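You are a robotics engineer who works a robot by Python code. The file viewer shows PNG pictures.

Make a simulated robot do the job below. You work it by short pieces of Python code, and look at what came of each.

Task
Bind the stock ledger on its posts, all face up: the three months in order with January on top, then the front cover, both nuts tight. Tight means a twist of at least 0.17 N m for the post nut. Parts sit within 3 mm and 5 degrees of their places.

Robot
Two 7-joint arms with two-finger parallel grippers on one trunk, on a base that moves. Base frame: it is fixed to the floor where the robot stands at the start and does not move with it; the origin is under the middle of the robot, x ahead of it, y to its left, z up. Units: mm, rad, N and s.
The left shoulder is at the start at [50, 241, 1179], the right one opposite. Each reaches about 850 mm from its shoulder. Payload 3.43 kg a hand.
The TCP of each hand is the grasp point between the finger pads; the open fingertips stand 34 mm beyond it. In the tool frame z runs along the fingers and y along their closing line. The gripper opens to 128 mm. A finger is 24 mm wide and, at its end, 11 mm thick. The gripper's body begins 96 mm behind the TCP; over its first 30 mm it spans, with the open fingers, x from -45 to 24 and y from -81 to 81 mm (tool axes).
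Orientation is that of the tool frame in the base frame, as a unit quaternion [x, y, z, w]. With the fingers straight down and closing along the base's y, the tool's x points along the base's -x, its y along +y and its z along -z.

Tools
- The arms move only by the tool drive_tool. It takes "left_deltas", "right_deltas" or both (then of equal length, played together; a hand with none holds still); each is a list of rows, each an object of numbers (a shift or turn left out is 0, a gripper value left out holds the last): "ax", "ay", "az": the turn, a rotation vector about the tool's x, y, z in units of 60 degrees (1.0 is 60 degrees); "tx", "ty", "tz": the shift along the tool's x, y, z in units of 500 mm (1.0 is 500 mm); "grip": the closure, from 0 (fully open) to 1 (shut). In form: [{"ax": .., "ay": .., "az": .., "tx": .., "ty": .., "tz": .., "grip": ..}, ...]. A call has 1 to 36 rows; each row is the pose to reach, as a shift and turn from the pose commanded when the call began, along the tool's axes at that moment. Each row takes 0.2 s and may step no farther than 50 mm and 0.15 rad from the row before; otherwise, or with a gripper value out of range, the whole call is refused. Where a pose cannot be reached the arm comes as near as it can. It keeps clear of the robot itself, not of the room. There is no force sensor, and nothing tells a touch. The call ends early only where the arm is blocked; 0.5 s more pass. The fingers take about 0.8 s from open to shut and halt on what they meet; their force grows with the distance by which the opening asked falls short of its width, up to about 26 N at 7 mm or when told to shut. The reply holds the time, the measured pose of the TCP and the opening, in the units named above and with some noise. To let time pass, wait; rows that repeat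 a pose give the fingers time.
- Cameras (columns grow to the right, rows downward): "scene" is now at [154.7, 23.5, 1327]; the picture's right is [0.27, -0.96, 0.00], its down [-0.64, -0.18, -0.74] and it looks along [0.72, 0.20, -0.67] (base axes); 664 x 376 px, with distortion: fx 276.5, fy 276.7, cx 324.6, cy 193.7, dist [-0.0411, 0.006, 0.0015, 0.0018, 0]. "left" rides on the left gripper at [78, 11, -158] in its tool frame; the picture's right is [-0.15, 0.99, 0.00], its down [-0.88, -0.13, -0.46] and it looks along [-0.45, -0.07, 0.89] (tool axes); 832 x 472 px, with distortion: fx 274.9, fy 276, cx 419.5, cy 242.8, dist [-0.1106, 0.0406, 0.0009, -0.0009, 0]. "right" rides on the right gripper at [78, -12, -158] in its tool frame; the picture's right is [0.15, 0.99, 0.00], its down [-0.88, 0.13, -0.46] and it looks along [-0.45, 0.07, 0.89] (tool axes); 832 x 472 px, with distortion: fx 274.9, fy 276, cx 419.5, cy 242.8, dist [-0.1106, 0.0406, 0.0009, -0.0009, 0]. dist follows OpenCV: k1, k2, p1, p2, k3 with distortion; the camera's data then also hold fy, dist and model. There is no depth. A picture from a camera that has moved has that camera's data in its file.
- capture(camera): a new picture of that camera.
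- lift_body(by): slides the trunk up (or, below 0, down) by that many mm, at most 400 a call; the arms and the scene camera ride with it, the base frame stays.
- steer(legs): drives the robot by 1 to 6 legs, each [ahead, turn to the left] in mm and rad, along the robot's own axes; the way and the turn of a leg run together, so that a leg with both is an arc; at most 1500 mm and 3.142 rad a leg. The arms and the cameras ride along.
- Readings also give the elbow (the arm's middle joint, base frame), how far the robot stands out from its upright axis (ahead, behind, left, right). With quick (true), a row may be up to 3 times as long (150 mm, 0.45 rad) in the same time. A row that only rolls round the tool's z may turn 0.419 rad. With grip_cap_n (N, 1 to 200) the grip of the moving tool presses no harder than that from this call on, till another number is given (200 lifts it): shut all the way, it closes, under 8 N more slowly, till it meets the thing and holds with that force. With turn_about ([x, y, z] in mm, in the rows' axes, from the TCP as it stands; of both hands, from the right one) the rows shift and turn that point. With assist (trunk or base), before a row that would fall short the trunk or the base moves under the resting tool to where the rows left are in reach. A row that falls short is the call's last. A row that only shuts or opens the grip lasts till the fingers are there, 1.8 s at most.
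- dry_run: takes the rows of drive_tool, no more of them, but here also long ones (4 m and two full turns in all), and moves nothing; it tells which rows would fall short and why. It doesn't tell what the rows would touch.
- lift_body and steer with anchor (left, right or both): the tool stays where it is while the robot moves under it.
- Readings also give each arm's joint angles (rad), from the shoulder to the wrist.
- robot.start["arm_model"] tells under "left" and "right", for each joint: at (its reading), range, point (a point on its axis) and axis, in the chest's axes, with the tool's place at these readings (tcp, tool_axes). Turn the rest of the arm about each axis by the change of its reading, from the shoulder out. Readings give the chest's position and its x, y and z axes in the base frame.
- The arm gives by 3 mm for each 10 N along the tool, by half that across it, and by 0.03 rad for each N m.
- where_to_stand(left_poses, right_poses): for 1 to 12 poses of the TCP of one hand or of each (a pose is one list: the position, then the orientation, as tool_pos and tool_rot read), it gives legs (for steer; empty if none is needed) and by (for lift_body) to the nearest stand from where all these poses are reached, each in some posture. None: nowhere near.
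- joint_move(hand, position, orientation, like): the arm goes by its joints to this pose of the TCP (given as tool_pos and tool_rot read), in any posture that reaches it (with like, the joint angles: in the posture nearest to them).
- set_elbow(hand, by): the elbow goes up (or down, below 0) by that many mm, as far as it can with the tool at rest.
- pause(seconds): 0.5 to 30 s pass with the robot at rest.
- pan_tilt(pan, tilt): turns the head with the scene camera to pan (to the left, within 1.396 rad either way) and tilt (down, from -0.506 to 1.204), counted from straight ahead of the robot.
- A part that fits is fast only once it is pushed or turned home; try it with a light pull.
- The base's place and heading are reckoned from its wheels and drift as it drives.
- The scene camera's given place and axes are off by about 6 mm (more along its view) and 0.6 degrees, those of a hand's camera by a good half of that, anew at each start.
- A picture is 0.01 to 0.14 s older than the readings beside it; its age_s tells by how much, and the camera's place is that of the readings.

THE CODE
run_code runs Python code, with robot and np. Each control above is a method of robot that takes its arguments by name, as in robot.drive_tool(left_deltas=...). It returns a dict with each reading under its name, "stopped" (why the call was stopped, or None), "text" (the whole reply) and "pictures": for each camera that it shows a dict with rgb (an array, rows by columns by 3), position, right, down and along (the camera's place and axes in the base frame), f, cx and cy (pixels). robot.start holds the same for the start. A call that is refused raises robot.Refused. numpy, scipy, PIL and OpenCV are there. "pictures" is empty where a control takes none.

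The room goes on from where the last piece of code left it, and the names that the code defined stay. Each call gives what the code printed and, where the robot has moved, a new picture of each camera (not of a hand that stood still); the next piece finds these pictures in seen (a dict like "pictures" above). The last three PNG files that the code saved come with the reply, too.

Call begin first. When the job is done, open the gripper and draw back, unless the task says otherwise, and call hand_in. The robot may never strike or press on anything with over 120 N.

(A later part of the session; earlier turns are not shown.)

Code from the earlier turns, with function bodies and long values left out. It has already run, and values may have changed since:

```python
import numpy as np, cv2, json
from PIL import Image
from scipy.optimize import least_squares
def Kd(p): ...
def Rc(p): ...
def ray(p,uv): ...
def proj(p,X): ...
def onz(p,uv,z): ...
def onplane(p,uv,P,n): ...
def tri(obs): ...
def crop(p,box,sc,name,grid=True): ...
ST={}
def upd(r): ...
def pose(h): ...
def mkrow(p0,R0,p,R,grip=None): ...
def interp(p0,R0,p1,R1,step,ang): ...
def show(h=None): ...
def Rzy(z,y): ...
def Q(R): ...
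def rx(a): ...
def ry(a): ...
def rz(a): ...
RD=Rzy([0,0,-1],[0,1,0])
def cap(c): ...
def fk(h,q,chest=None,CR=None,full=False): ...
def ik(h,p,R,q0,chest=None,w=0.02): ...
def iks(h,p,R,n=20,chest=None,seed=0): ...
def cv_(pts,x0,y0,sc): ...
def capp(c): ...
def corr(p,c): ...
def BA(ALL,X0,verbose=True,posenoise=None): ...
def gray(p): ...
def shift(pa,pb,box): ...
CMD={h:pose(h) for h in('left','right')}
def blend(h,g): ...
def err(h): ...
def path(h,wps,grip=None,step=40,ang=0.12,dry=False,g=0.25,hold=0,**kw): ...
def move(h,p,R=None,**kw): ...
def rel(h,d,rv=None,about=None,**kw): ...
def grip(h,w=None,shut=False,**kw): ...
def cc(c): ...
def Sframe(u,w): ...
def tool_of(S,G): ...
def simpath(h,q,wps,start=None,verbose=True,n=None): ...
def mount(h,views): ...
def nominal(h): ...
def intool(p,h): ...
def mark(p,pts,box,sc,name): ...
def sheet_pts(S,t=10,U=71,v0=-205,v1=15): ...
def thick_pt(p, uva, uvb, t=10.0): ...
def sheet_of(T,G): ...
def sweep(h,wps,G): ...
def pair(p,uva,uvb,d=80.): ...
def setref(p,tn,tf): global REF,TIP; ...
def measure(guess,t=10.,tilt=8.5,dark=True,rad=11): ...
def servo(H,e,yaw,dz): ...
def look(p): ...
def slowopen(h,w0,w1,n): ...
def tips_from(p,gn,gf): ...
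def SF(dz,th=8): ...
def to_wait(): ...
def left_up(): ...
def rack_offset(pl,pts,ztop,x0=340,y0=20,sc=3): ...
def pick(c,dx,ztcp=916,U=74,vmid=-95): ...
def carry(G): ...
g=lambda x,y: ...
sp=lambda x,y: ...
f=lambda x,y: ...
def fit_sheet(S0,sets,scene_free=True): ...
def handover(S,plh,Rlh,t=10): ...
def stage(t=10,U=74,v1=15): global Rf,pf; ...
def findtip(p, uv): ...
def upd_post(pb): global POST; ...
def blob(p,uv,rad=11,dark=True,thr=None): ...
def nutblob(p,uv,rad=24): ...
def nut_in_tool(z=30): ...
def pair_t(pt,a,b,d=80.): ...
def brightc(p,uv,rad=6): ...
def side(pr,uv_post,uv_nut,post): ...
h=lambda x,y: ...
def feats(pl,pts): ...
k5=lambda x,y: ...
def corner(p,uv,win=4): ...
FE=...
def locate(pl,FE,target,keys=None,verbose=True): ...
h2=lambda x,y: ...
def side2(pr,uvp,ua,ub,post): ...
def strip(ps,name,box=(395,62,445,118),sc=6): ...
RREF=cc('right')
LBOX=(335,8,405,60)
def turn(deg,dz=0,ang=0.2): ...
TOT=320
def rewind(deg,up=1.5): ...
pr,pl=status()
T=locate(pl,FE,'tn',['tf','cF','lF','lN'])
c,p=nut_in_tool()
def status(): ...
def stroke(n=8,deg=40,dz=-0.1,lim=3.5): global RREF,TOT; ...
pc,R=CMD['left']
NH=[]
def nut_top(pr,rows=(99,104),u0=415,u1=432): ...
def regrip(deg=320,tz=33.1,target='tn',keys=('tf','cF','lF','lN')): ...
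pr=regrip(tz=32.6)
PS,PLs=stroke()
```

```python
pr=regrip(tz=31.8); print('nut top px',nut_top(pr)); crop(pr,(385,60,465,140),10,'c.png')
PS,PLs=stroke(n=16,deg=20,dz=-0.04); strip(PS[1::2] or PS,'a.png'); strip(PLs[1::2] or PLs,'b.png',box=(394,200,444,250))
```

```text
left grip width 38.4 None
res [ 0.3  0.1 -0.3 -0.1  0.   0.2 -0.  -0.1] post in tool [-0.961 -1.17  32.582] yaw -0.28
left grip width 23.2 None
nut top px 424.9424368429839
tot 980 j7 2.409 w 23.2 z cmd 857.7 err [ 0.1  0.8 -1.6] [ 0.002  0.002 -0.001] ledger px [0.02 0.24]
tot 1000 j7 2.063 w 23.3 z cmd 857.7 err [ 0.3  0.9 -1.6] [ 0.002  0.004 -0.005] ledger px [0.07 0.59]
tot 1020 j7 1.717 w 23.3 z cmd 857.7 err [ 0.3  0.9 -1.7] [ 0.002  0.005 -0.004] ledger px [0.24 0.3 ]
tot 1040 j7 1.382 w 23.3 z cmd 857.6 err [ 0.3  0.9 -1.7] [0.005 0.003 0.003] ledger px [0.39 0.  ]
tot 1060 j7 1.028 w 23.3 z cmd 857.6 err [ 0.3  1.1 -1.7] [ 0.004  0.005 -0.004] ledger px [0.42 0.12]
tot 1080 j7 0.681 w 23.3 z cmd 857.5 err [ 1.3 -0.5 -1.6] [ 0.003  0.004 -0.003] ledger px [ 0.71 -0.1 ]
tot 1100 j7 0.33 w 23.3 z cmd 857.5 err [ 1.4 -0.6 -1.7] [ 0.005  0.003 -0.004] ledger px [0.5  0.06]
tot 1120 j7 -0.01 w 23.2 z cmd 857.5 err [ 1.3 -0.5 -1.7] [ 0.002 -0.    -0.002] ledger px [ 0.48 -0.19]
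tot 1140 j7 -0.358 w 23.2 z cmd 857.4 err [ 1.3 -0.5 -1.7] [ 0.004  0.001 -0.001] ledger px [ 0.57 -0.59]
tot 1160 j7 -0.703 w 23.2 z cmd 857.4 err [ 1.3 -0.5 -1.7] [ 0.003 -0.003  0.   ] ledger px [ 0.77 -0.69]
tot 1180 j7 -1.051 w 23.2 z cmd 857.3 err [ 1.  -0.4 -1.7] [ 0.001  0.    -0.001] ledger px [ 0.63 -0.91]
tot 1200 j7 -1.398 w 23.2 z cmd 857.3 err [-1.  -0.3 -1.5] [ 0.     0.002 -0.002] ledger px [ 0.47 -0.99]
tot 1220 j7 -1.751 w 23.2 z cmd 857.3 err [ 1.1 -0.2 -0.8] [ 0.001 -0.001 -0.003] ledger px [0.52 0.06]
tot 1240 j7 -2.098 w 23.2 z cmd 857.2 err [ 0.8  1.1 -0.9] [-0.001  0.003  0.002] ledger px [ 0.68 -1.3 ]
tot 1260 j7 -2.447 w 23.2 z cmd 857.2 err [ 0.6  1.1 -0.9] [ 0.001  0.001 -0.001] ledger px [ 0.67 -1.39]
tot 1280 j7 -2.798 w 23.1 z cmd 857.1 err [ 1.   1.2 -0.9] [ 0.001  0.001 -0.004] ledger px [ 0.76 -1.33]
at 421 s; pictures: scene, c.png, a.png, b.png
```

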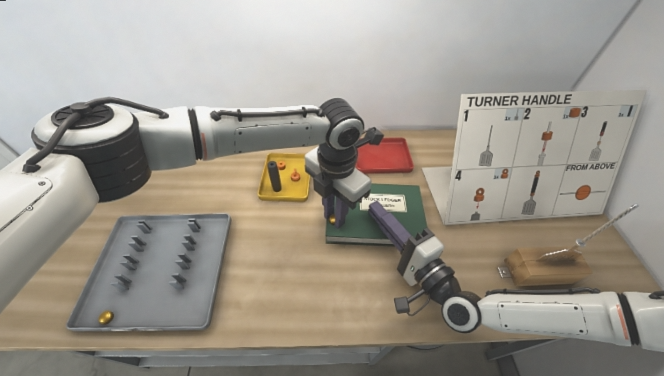

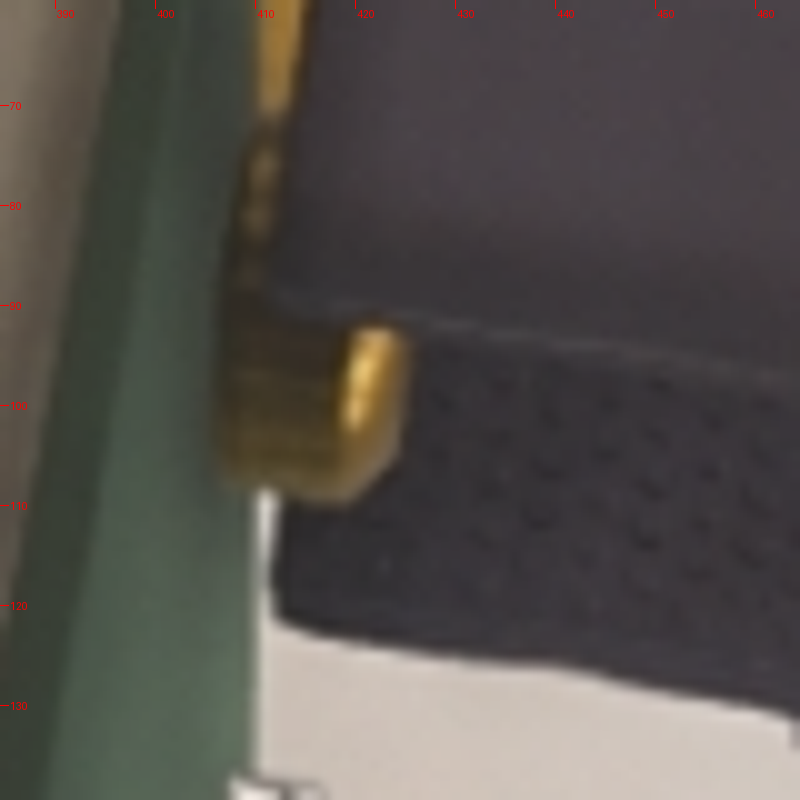

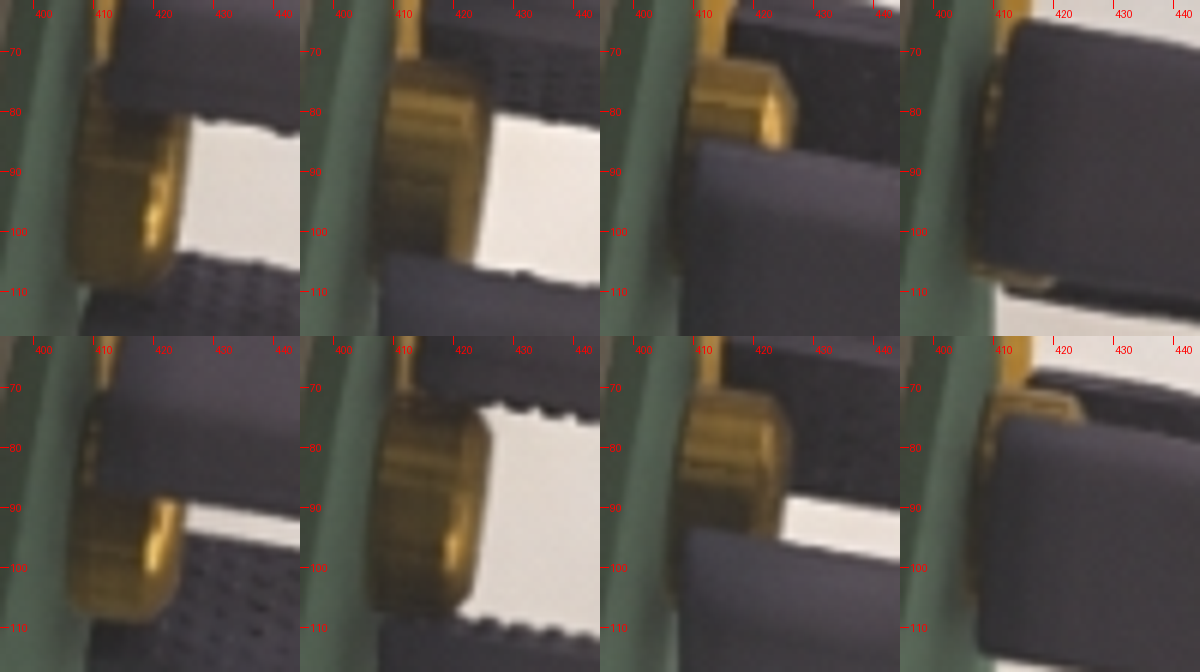

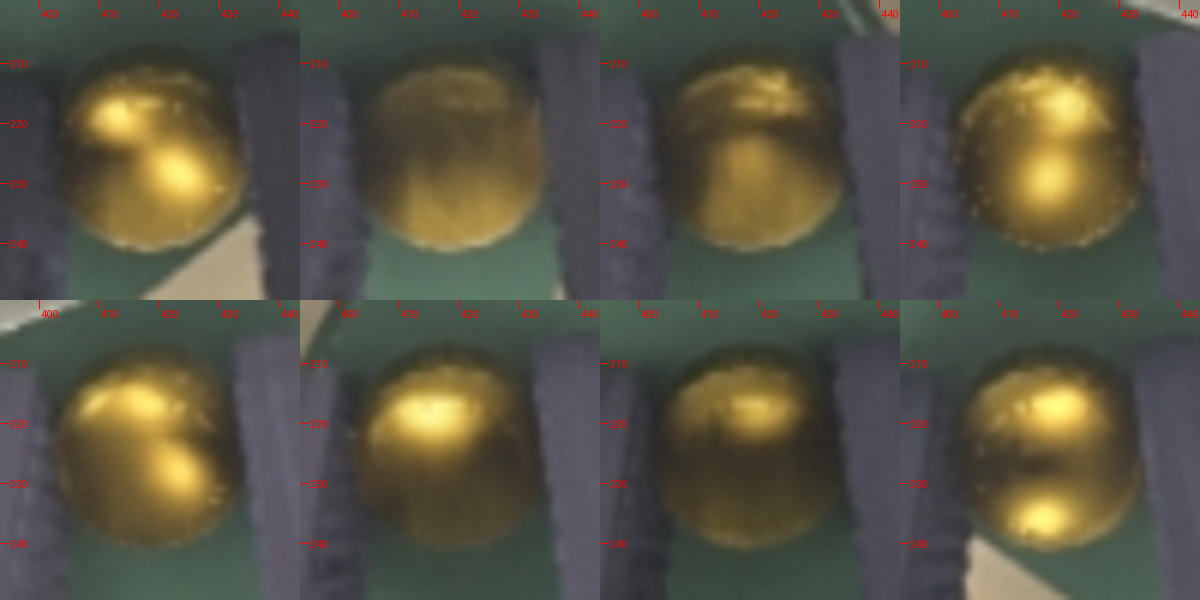

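```python
pr=regrip(tz=31.0); print('nut top px',nut_top(pr),'ledger',shift(NH[0],pr,LBOX)); crop(pr,(385,60,465,140),10,'c.png')
```

```text
left grip width 38.0 None
res [ 0.3 -0.4 -3.3  0.2  0.2  0.2 -0.1 -0.1] post in tool [-1.918  0.209 33.083] yaw -0.78
left grip width 23.9 None
nut top px 423.46348092606485 ledger [0.697 0.467]
at 431 s; pictures: scene, left, c.png
```

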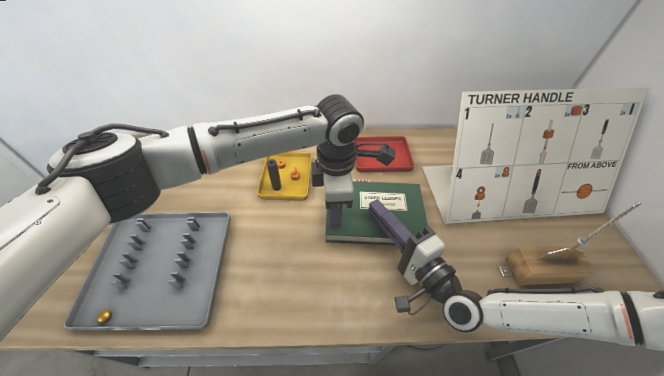

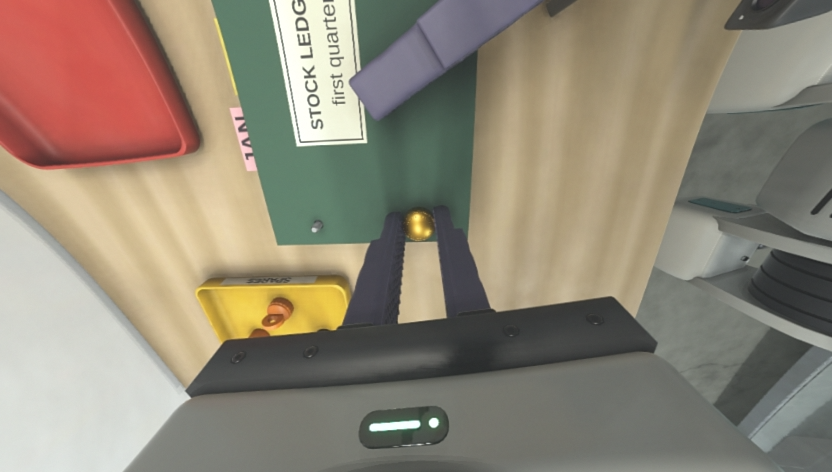

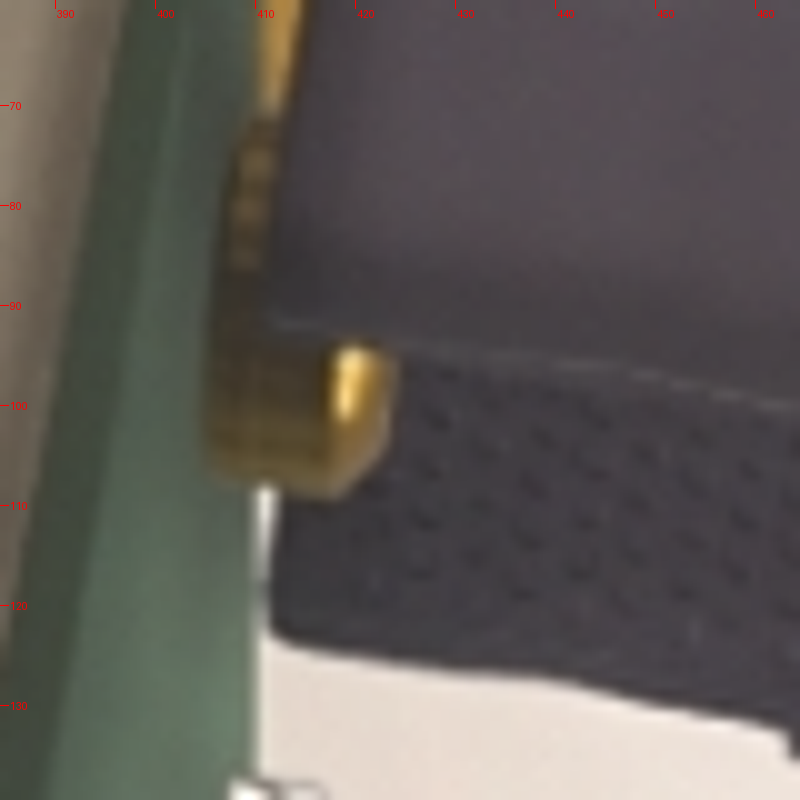

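```python
grip('left',34); robot.pause(seconds=0.5); pl=cc('left'); T=locate(pl,FE,'tn',['tf','lF','lN'])
pc,R=CMD['left']; move('left',pc+R@[0.6*(T[0]+0.6),T[1],np.clip(T[2]-30.8,-1,1.5)],R,g=0); robot.pause(seconds=0.5)
pl=cc('left'); T=locate(pl,FE,'tn',['tf','lF','lN']); crop(cc('right'),(385,60,465,140),10,'c.png')
grip('left',shut=True); robot.pause(seconds=0.5); show('left')
PS,PLs=stroke(n=16,deg=20,dz=-0.055); strip(PS[1::2] or PS,'a.png'); strip(PLs[1::2] or PLs,'b.png',box=(394,200,444,250))
```

```text
left grip width 33.5 None
res [ 0.9 -0.1 -1.4 -0.4  0.   2.1] post in tool [-1.59   0.788 29.03 ] yaw -1.98
res [ 0.8 -0.1 -3.4 -0.3  0.   1.1] post in tool [ 1.227  2.754 25.235] yaw -1.24
left grip width 23.6 None
left [753.6 -19.7 858.1] z [-0.004 -0.002 -1.   ] y [-0.998 -0.069  0.004] w 23.6 q [1.272, 0.068, -1.536, 1.182, 1.293, -1.471, 2.766] el [608.6, 241.1, 1130.8]
clock 434.2 stopped None chest [258.6, 0.0, 1219.1] base [260.5, -3.6, -0.002]
tot 1300 j7 2.431 w 23.6 z cmd 857.4 err [3.4 0.2 0.6] [ 0.003 -0.002  0.004] ledger px [ 0.15 -0.46]
tot 1320 j7 2.084 w 23.6 z cmd 857.3 err [3.2 0.4 0.7] [-0.004  0.001  0.004] ledger px [ 0.17 -1.03]
tot 1340 j7 1.744 w 23.6 z cmd 857.3 err [3.2 0.3 0.6] [-0.002  0.002  0.002] ledger px [ 0.03 -1.54]
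tot 1360 j7 1.395 w 23.6 z cmd 857.2 err [3.2 0.1 0.7] [-0.003 -0.002 -0.001] ledger px [ 0.18 -1.3 ]
tot 1380 j7 1.045 w 23.6 z cmd 857.2 err [ 3.2 -0.   0.6] [-0.002  0.003  0.006] ledger px [ 0.12 -1.08]
tot 1400 j7 0.7 w 23.6 z cmd 857.1 err [ 3.2 -0.2  0.7] [0.    0.003 0.007] ledger px [-0.04 -1.22]
tot 1420 j7 0.36 w 24.2 z cmd 857.0 err [ 1.1 -0.2 -1.3] [-0.002  0.002  0.012] ledger px [ 0.1  -0.92]
tot 1440 j7 -0.005 w 23.3 z cmd 857.0 err [ 1.3 -0.7 -1.2] [-0.     0.004 -0.007] ledger px [ 0.03 -1.35]
tot 1460 j7 -0.344 w 23.2 z cmd 856.9 err [-0.1  0.4 -0.2] [-0.002  0.001  0.004] ledger px [-0.1  -1.25]
tot 1480 j7 -0.693 w 23.2 z cmd 856.9 err [ 0.2  0.1 -0.3] [0.003 0.002 0.01 ] ledger px [-0.17 -1.09]
tot 1500 j7 -1.04 w 24.0 z cmd 856.8 err [ 0.1 -0.9 -1.1] [0.004 0.004 0.006] ledger px [-0.2  -1.09]
tot 1520 j7 -1.386 w 23.3 z cmd 856.8 err [ 1.1  0.4 -0.3] [ 0.002 -0.004  0.002] ledger px [-0.05 -1.69]
tot 1540 j7 -1.735 w 23.9 z cmd 856.7 err [ 0.8  0.2 -0.1] [-0.001  0.001  0.005] ledger px [-0.02 -1.35]
tot 1560 j7 -2.086 w 23.3 z cmd 856.7 err [ 0.  -0.9 -1.5] [-0.001  0.001 -0.   ] ledger px [-0.12 -1.75]
tot 1580 j7 -2.431 w 23.7 z cmd 856.6 err [ 0.5 -0.9 -1.4] [0.001 0.001 0.007] ledger px [-0.   -1.32]
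tot 1600 j7 -2.787 w 23.2 z cmd 856.6 err [ 0.3 -0.8 -1.7] [-0.001  0.002  0.003] ledger px [ 0.03 -1.24]
at 458 s; pictures: scene, left, c.png, a.png, b.png
```

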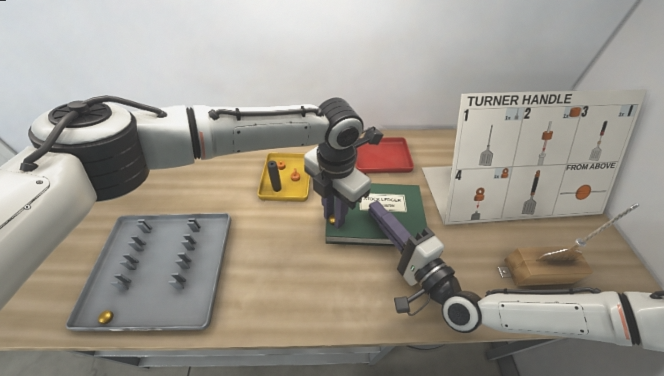

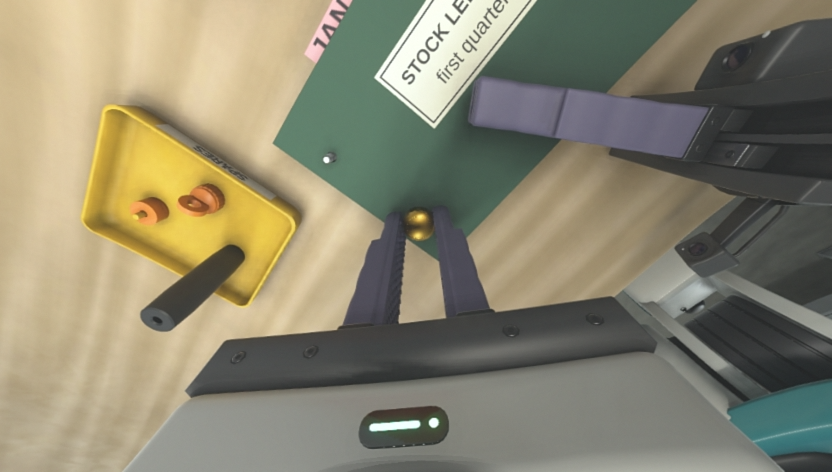

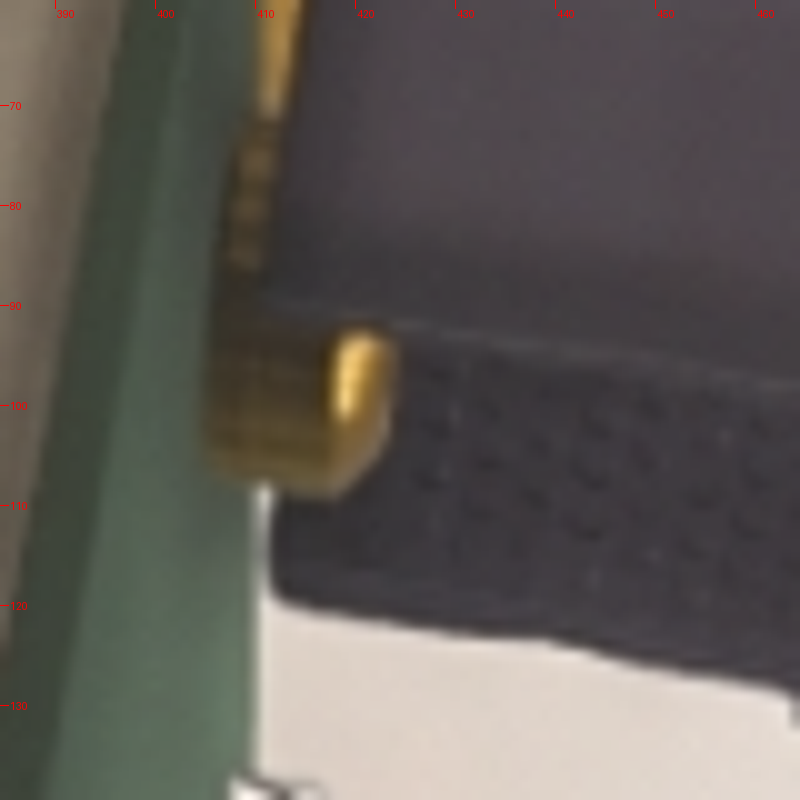

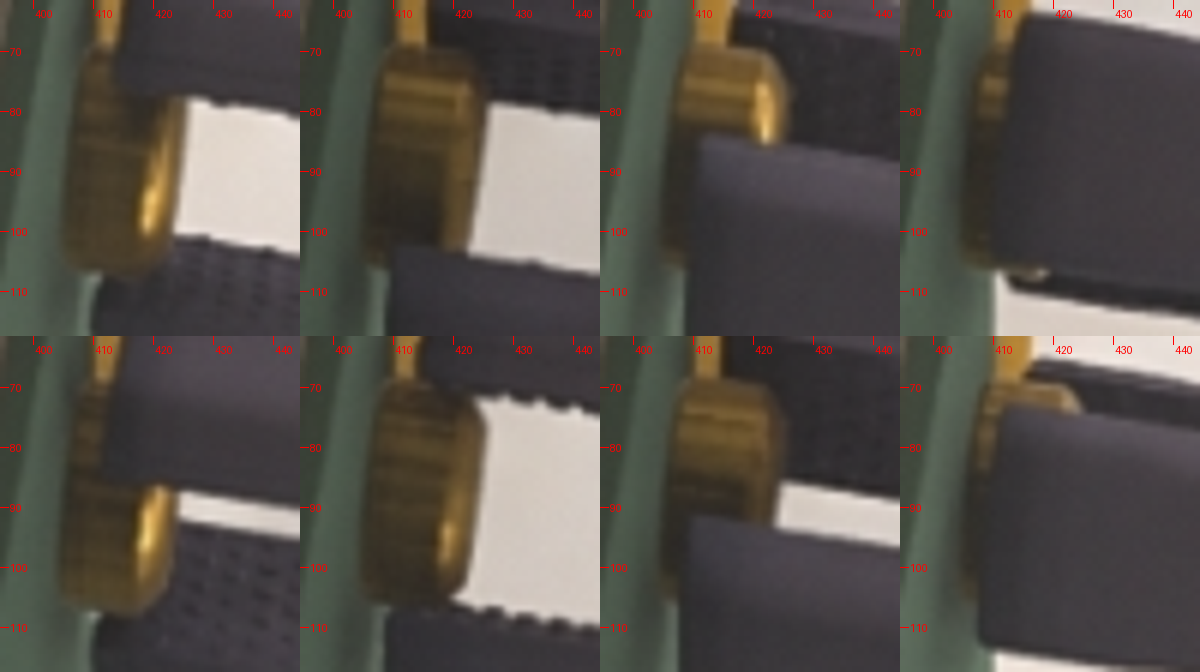

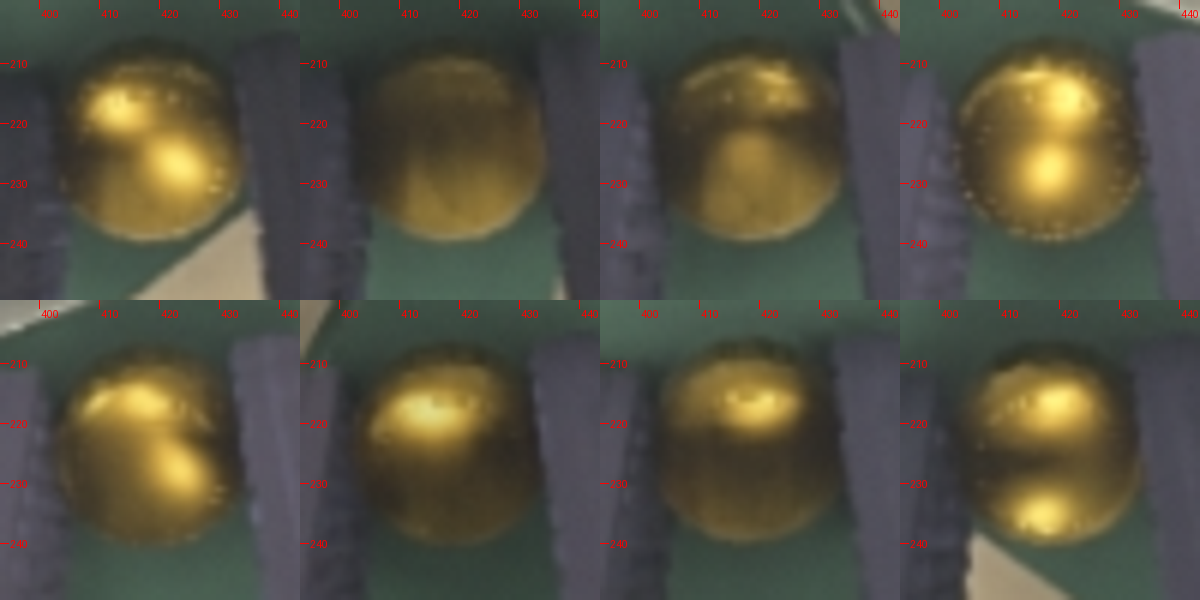

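```python
rewind(320,up=0.0); pr=cc('right'); pl=cc('left'); NH.append(pr)
print('nut top px',nut_top(pr),'ledger',shift(NH[0],pr,LBOX)); crop(pr,(385,60,465,140),10,'c.png')
def rect(p,z,half=110,res=0.5,c=(0,0)):
    # top-down picture of the plane tool z=const, in the left tool frame
    pt=intool(p,'left'); g=np.arange(-half,half,res); xx,yy=np.meshgrid(g+c[0],g+c[1])
    uv=proj(pt,np.c_[xx.ravel(),yy.ravel(),np.full(xx.size,z)]).reshape(*xx.shape,2).astype(np.float32)
    return cv2.remap(p['rgb'],uv[...,0],uv[...,1],cv2.INTER_CUBIC)
Image.fromarray(rect(pl,41,130,0.3)).save('a.png'); crop(pl,(360,170,480,270),8,'b.png')
```

```text
left grip width 37.9 None
nut top px 422.94496299527066 ledger [ 0.542 -1.019]
at 465 s; pictures: scene, left, c.png, a.png, b.png
```

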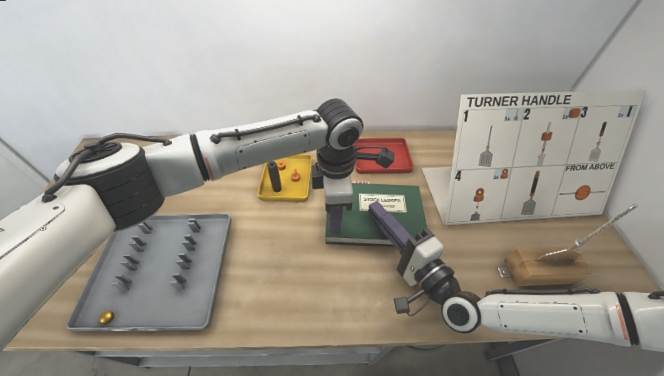

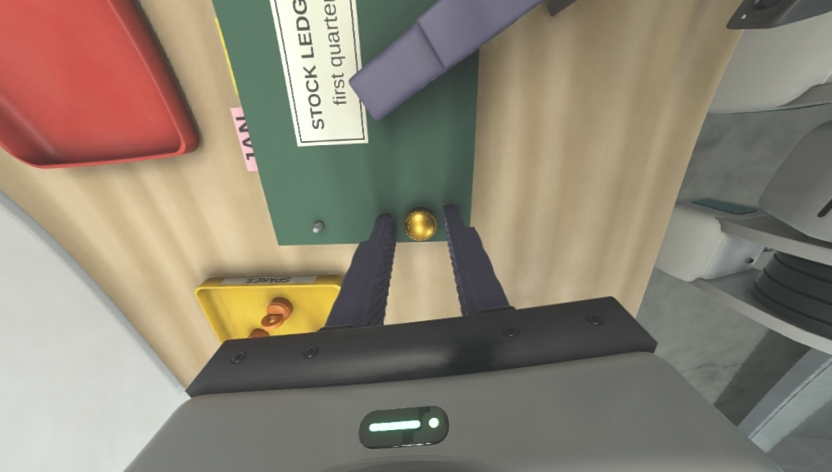

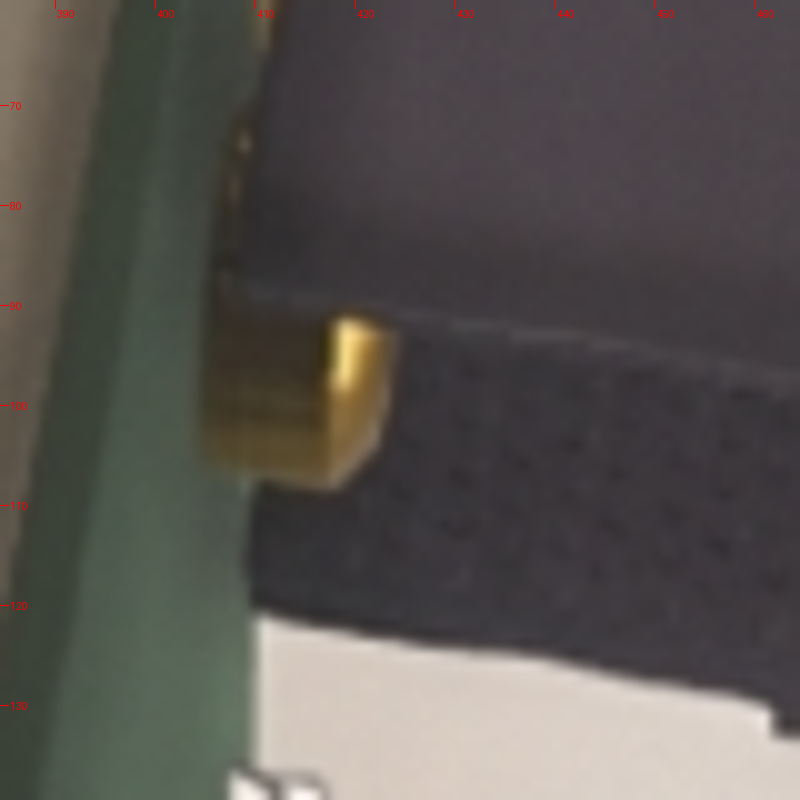

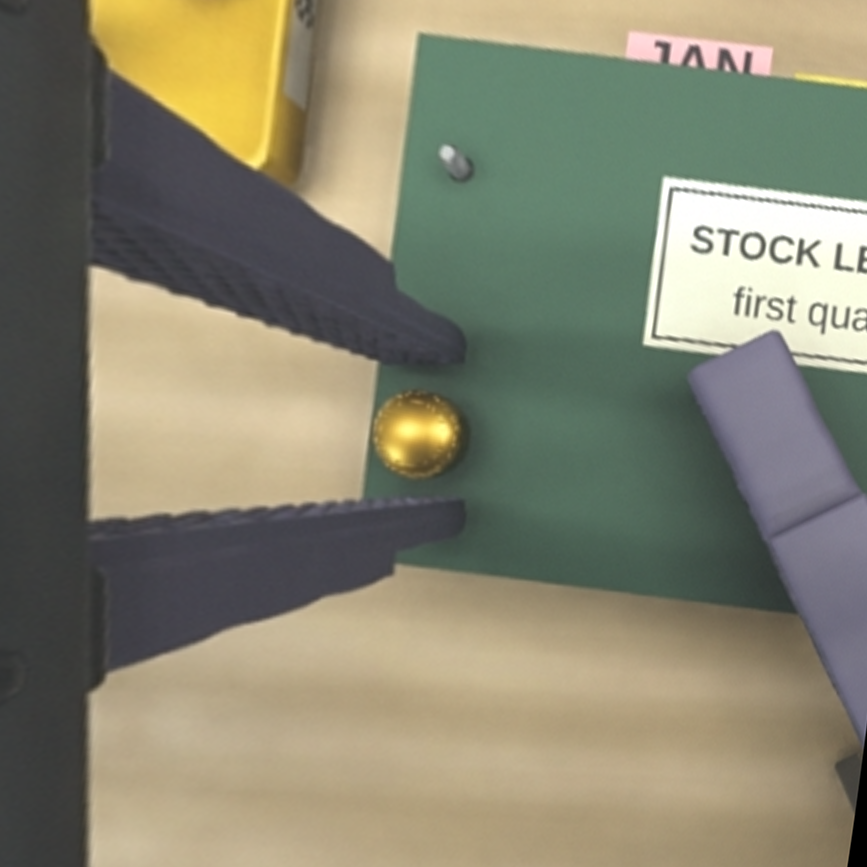

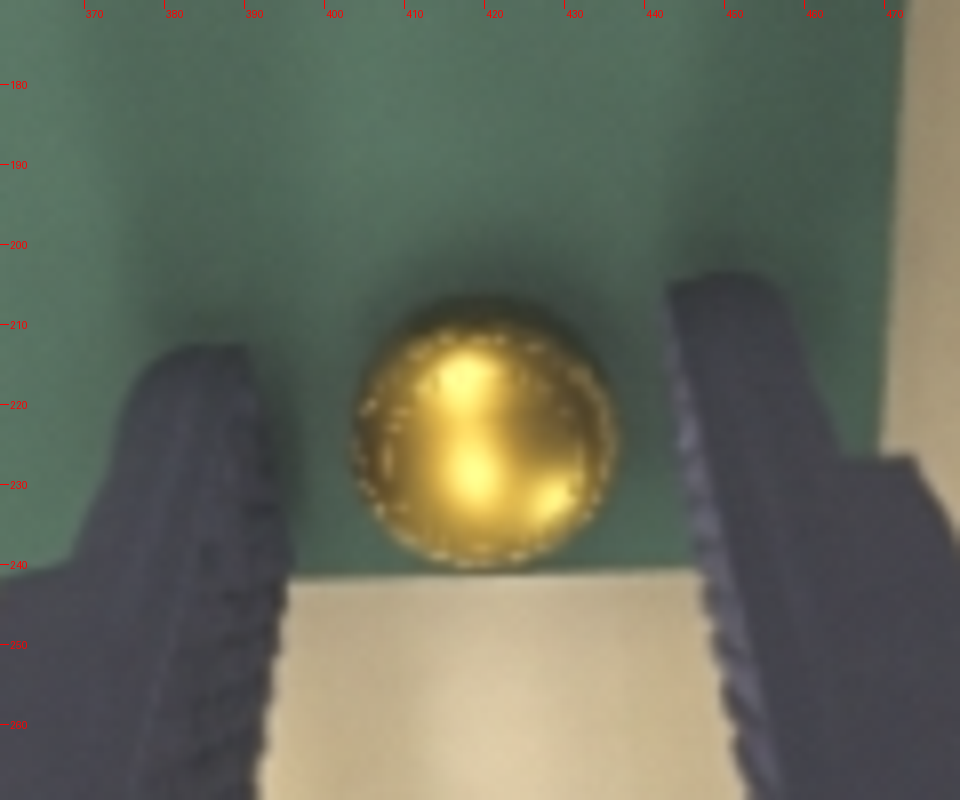

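```python
pc,R=CMD['left']; move('left',pc+R@[0,0.9,0.3],R,g=0); robot.pause(seconds=0.5)
HALF=150;RES=0.5
def yawfit(ref,mask,p,guess_deg,z=40):
    a=cv2.cvtColor(ref,cv2.COLOR_RGB2GRAY).astype(np.float32); b=cv2.cvtColor(rect(p,z,HALF,RES),cv2.COLOR_RGB2GRAY).astype(np.float32)
    hp=lambda x:cv2.GaussianBlur(x,(0,0),1.5)-cv2.GaussianBlur(x,(0,0),8)
    a=hp(a);b=hp(b); ys,xs=np.nonzero(mask); n=HALF/RES
    from scipy.ndimage import map_coordinates
    def fn(x):
        th=np.radians(x[0]); X=(xs-n)*x[3];Y=(ys-n)*x[3]
        u=np.cos(th)*X+np.sin(th)*Y+n+x[1]; v=-np.sin(th)*X+np.cos(th)*Y+n+x[2]
        w=map_coordinates(b,[v,u],order=1); t=a[ys,xs]; return w/w.std()-t/t.std()
    r=least_squares(fn,[guess_deg,0,0,1.],x_scale=[.2,1,1,.005],diff_step=None); return r.x,np.sqrt(np.mean(r.fun**2))
p0=cc('left'); REFR=rect(p0,40,HALF,RES); n=int(HALF/RES)
MASK=np.zeros(REFR.shape[:2],np.uint8)
def mbox(x0,y0,x1,y1): MASK[int(n+y0/RES):int(n+y1/RES):2,int(n+x0/RES):int(n+x1/RES):2]=1
mbox(60,-84,105,-42); mbox(-12,-126,50,-105); mbox(-14,-105,0,-70)
im=REFR.copy(); im[MASK>0]=(255,0,255); Image.fromarray(im).save('a.png')
def scan(n,deg,cum):
    out=[]
    for i in range(n):
        turn(deg); cum+=deg; x,rms=yawfit(REFR,MASK,cc('left'),cum); lag=np.radians(cum-x[0]); out.append(lag)
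        print('cmd',cum,'lag',round(lag,4),'shift',(x[1:3]*RES).round(1),'rms',round(rms,2),'w',ST['left_grip_width'],'j7',ST['left_joint angles'][6],'ledger',shift(RREF,cc('right'),LBOX).round(2))
    return cum,out
RREF=cc('right'); cum,o1=scan(4,3,0)
grip('left',shut=True); robot.pause(seconds=0.5)
cum,o2=scan(10,3,cum)
```

```text
cmd 3 lag -0.0007 shift [-0.5 -1.1] rms 0.09 w 37.9 j7 2.704 ledger [-0.    0.11]
cmd 6 lag 0.0035 shift [-1.6 -1.1] rms 0.12 w 37.9 j7 2.656 ledger [0.03 0.1 ]
cmd 9 lag 0.0032 shift [-0.5 -1.2] rms 0.1 w 37.9 j7 2.604 ledger [0.04 0.11]
cmd 12 lag 0.003 shift [-2.  -1.2] rms 0.11 w 37.9 j7 2.552 ledger [-0.01  0.11]
left grip width 23.7 None
cmd 15 lag 0.0039 shift [-1.1 -0.4] rms 0.13 w 24.1 j7 2.51 ledger [ 0.07 -0.57]
cmd 18 lag 0.0024 shift [-1.  -0.5] rms 0.12 w 23.8 j7 2.456 ledger [ 0.08 -0.75]
cmd 21 lag -0.002 shift [-0.9 -0.5] rms 0.13 w 23.7 j7 2.4 ledger [ 0.2  -0.76]
cmd 24 lag -0.0004 shift [-0.8 -0.7] rms 0.19 w 23.6 j7 2.344 ledger [ 0.23 -0.63]
cmd 27 lag 0.0001 shift [-0.7 -0.8] rms 0.23 w 23.2 j7 2.297 ledger [ 0.36 -0.7 ]
cmd 30 lag 0.0006 shift [-0.6 -0.7] rms 0.29 w 23.4 j7 2.251 ledger [ 0.3  -0.84]
cmd 33 lag 0.0046 shift [-0.7 -0.8] rms 0.33 w 23.3 j7 2.197 ledger [ 0.32 -1.14]
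cmd 36 lag 0.0106 shift [-0.5 -0.9] rms 0.39 w 23.4 j7 2.155 ledger [ 0.33 -1.13]
cmd 39 lag 0.0078 shift [-0.7 -1. ] rms 0.42 w 23.4 j7 2.107 ledger [ 0.08 -1.32]
cmd 42 lag 0.0085 shift [-0.8 -1.5] rms 0.47 w 23.7 j7 2.054 ledger [ 0.29 -1.35]
at 481 s; pictures: scene, left, a.png
```

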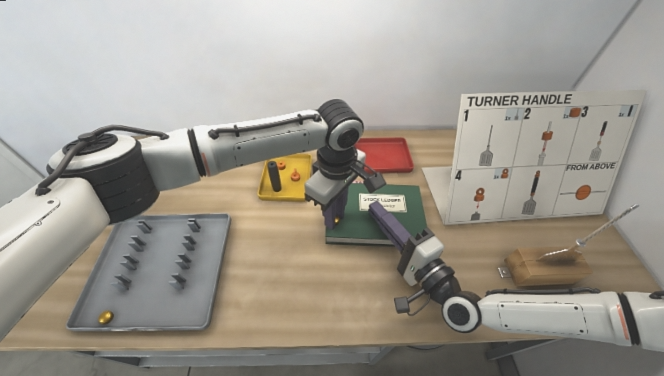

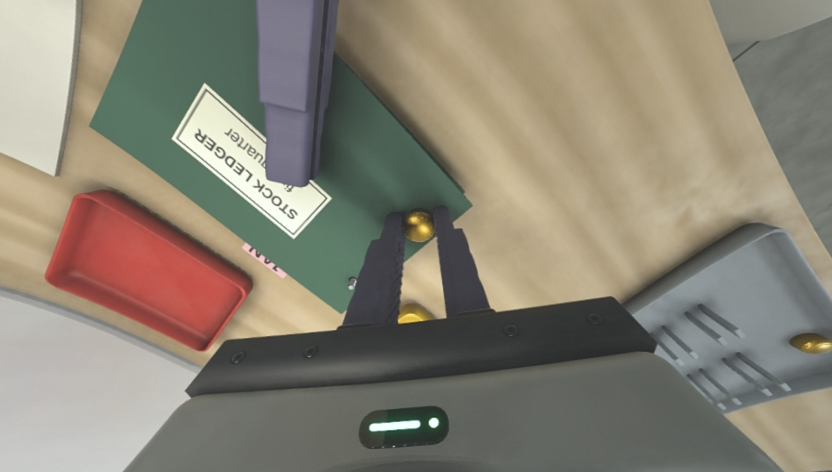

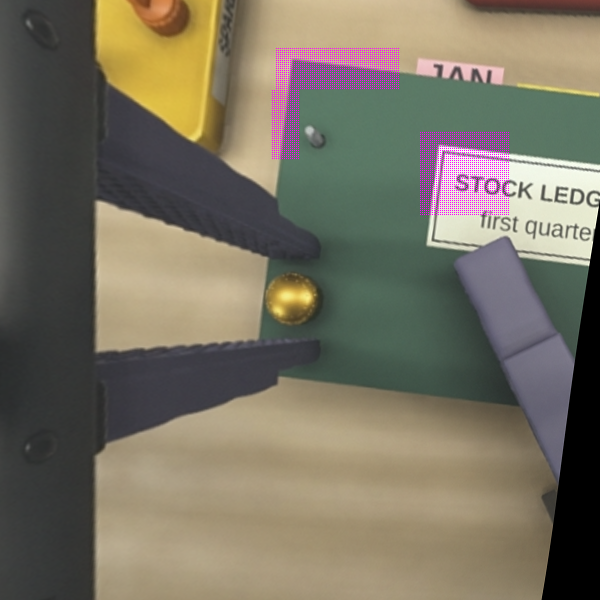

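```python
HALF=170; n=int(HALF/RES)
def automask(im):
    f=im.astype(int); green=((f[...,1]-f[...,0])>12)&((f[...,1]-f[...,2])>0)
    purple=((f[...,2]-f[...,1])>4)|(f.sum(2)<20)
    g=cv2.morphologyEx(green.astype(np.uint8),cv2.MORPH_OPEN,np.ones((5,5),np.uint8))
    cs,_=cv2.findContours(g,cv2.RETR_EXTERNAL,cv2.CHAIN_APPROX_SIMPLE); hull=cv2.convexHull(np.vstack([c for c in cs if cv2.contourArea(c)>1500]))
    m=np.zeros_like(g); cv2.fillConvexPoly(m,hull,1); m=cv2.dilate(m,np.ones((13,13),np.uint8))
    m[cv2.dilate(purple.astype(np.uint8),np.ones((45,45),np.uint8))>0]=0
    yy,xx=np.mgrid[:m.shape[0],:m.shape[1]]; m[np.hypot(xx-n,yy-n)<45/RES]=0; m[(xx<n+15/RES)&(abs(yy-n)<70/RES)]=0
    gg=cv2.cvtColor(im,cv2.COLOR_RGB2GRAY).astype(np.float32); e=np.abs(cv2.GaussianBlur(gg,(0,0),1.5)-cv2.GaussianBlur(gg,(0,0),5))>3
    m[~e]=0; m[:12]=0;m[-12:]=0;m[:,:12]=0;m[:,-12:]=0; m[1::2]=0; return m
def springback():
    pa=cc('left'); ra=rect(pa,40,HALF,RES); m=automask(ra); w=ST['left_grip_width']; j=ST['left_joint angles'][6]
    grip('left',32); robot.pause(seconds=0.7); pb=cc('left'); x,rms=yawfit(ra,m,pb,0)
    print('w',w,'spring-back rad',round(np.radians(x[0]),4),'=> N m',round(np.radians(x[0])/0.03,2),'rms',round(rms,2),'j7',j,ST['left_joint angles'][6])
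    im=ra.copy(); im[m>0]=(255,0,255); Image.fromarray(im).save('a.png'); return x
springback()
for d in (9,9,9,9):
    grip('left',shut=True); robot.pause(seconds=0.5); w0=ST['left_grip_width']; turn(d); springback()
```

```text
left grip width 32.3 None
w 23.7 spring-back rad 0.0094 => N m 0.31 rms 0.06 j7 2.054 2.042
left grip width 23.8 None
left grip width 31.9 None
w 23.9 spring-back rad 0.003 => N m 0.1 rms 0.12 j7 1.892 1.885
left grip width 24.0 None
left grip width 32.1 None
w 23.9 spring-back rad 0.009 => N m 0.3 rms 0.09 j7 1.733 1.724
left grip width 23.8 None
left grip width 32.2 None
w 23.1 spring-back rad -0.0 => N m -0.0 rms 0.05 j7 1.576 1.576
left grip width 23.2 None
left grip width 32.6 None
w 23.0 spring-back rad 0.01 => N m 0.33 rms 0.17 j7 1.431 1.415
at 499 s; pictures: scene, left, a.png
```

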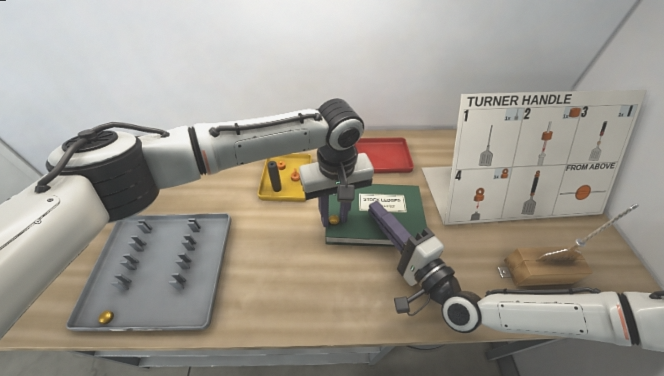

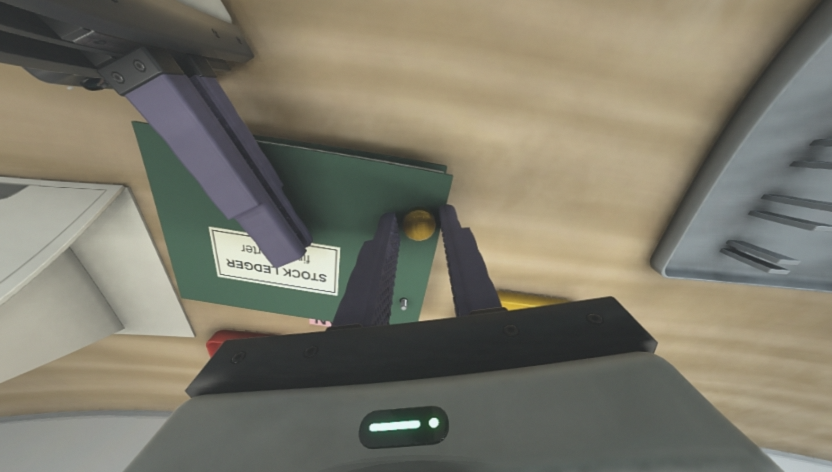

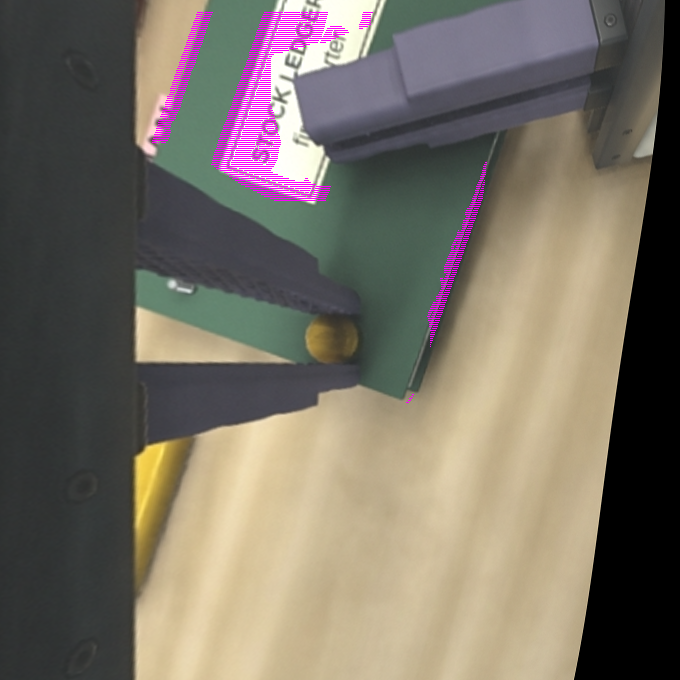

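```python
grip('left',42); rel('left',[0,0,70],step=20)
P1=CMD['left'][0].copy(); print(P1)
path('left',[([700,100,970],RD),([570,400,950],RD),([541.3,433.5,850],RD)]); show('left'); robot.pause(seconds=0.5)
c,p=nut_in_tool(z=CMD['left'][0][2]-791)
crop(p,(340,140,500,270),6,'a.png')
```

```text
left grip width 42.2 None
[749.194 -20.056 926.253]
left [540.2 435.2 849.8] z [-0.002 -0.002 -1.   ] y [-0.002  1.    -0.002] w 42.2 q [1.115, 1.669, -1.646, 2.129, 1.311, -1.103, 0.525] el [299.7, 550.9, 1227.9]
clock 504.7 stopped None chest [258.5, -0.0, 1222.0] base [260.5, -3.6, -0.002]
nut in tool [-1.378  1.341 58.95 ] px dia 29.6
at 505 s; pictures: scene, left, a.png
```

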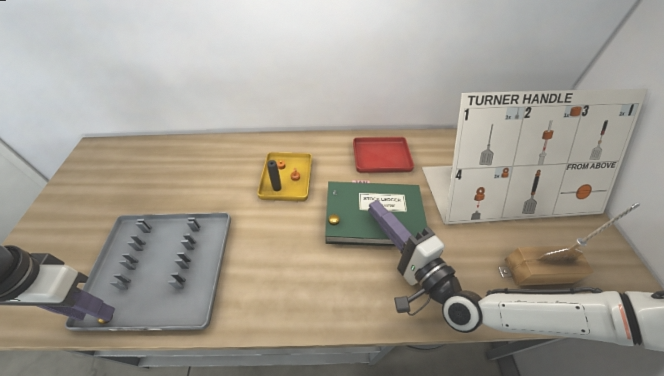

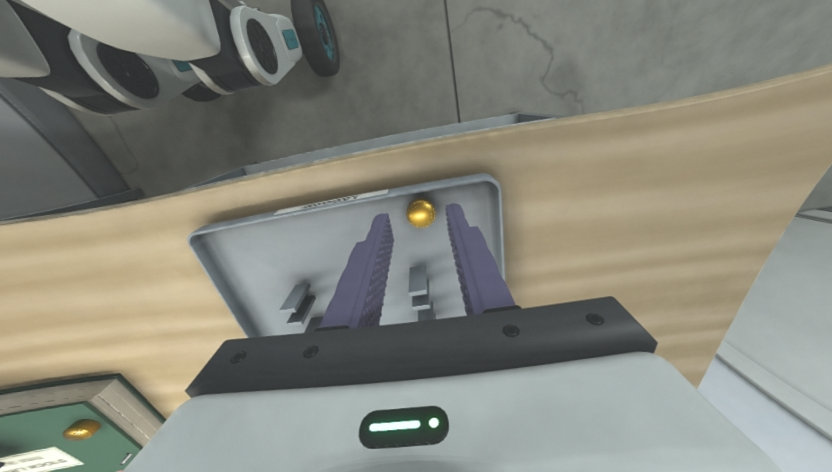

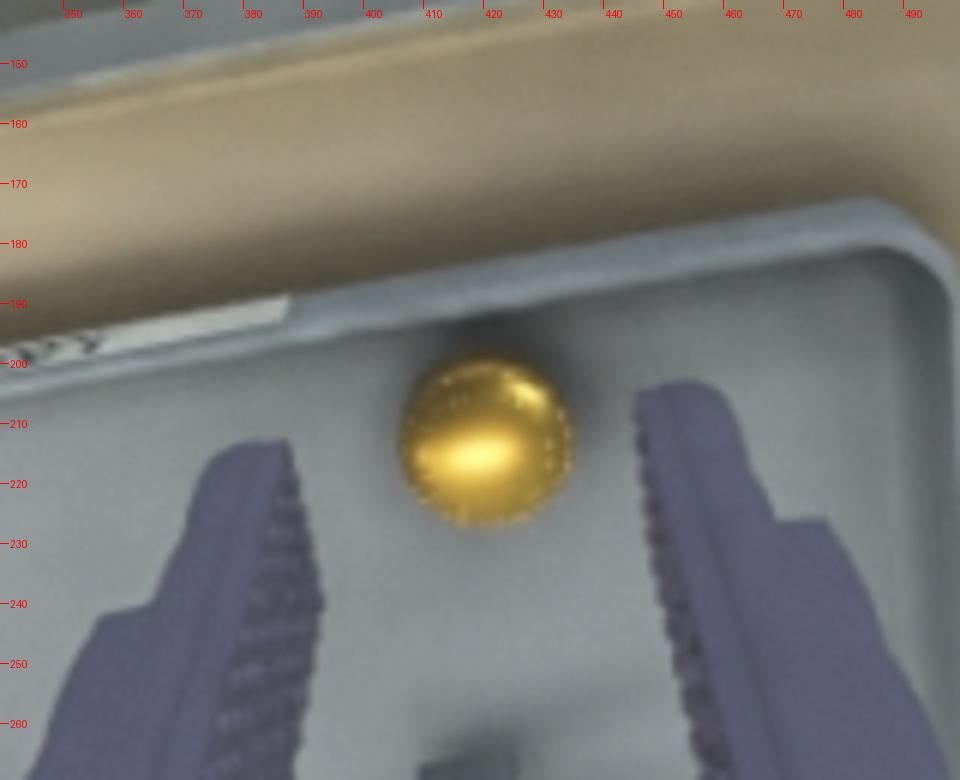

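```python
pc,R=CMD['left']; t=pc+R@[c[0],c[1],0]; t[2]=825; move('left',t,R,g=0,step=8); robot.pause(seconds=0.5)
def height_by(p,Pfar):
    pt=intool(p,'left'); return pt
prev=cc('left'); 
for i in range(8):
    rel('left',[0,0,-1.5]); robot.pause(seconds=0.5); p=cc('left')
    a=shift(prev,p,(150,215,230,290)); b=shift(prev,p,(480,150,540,215)); d=b[0]-a[0]
    print(CMD['left'][0][2].round(1),pose('left')[0][2],'spread px',round(d,2)); prev=p
    if d<0.6 and CMD['left'][0][2]<821: break
c,p=nut_in_tool(28); crop(p,(360,170,480,270),8,'a.png')
```

```text
823.5 823.6 spread px 0.67
822.0 822.6 spread px 0.96
820.5 819.6 spread px 3.07
819.0 818.9 spread px 2.15
817.5 818.4 spread px 0.82
816.0 818.4 spread px 0.05
nut in tool [ 1.033  2.321 28.   ] px dia 33.3
at 512 s; pictures: scene, left, a.png
```

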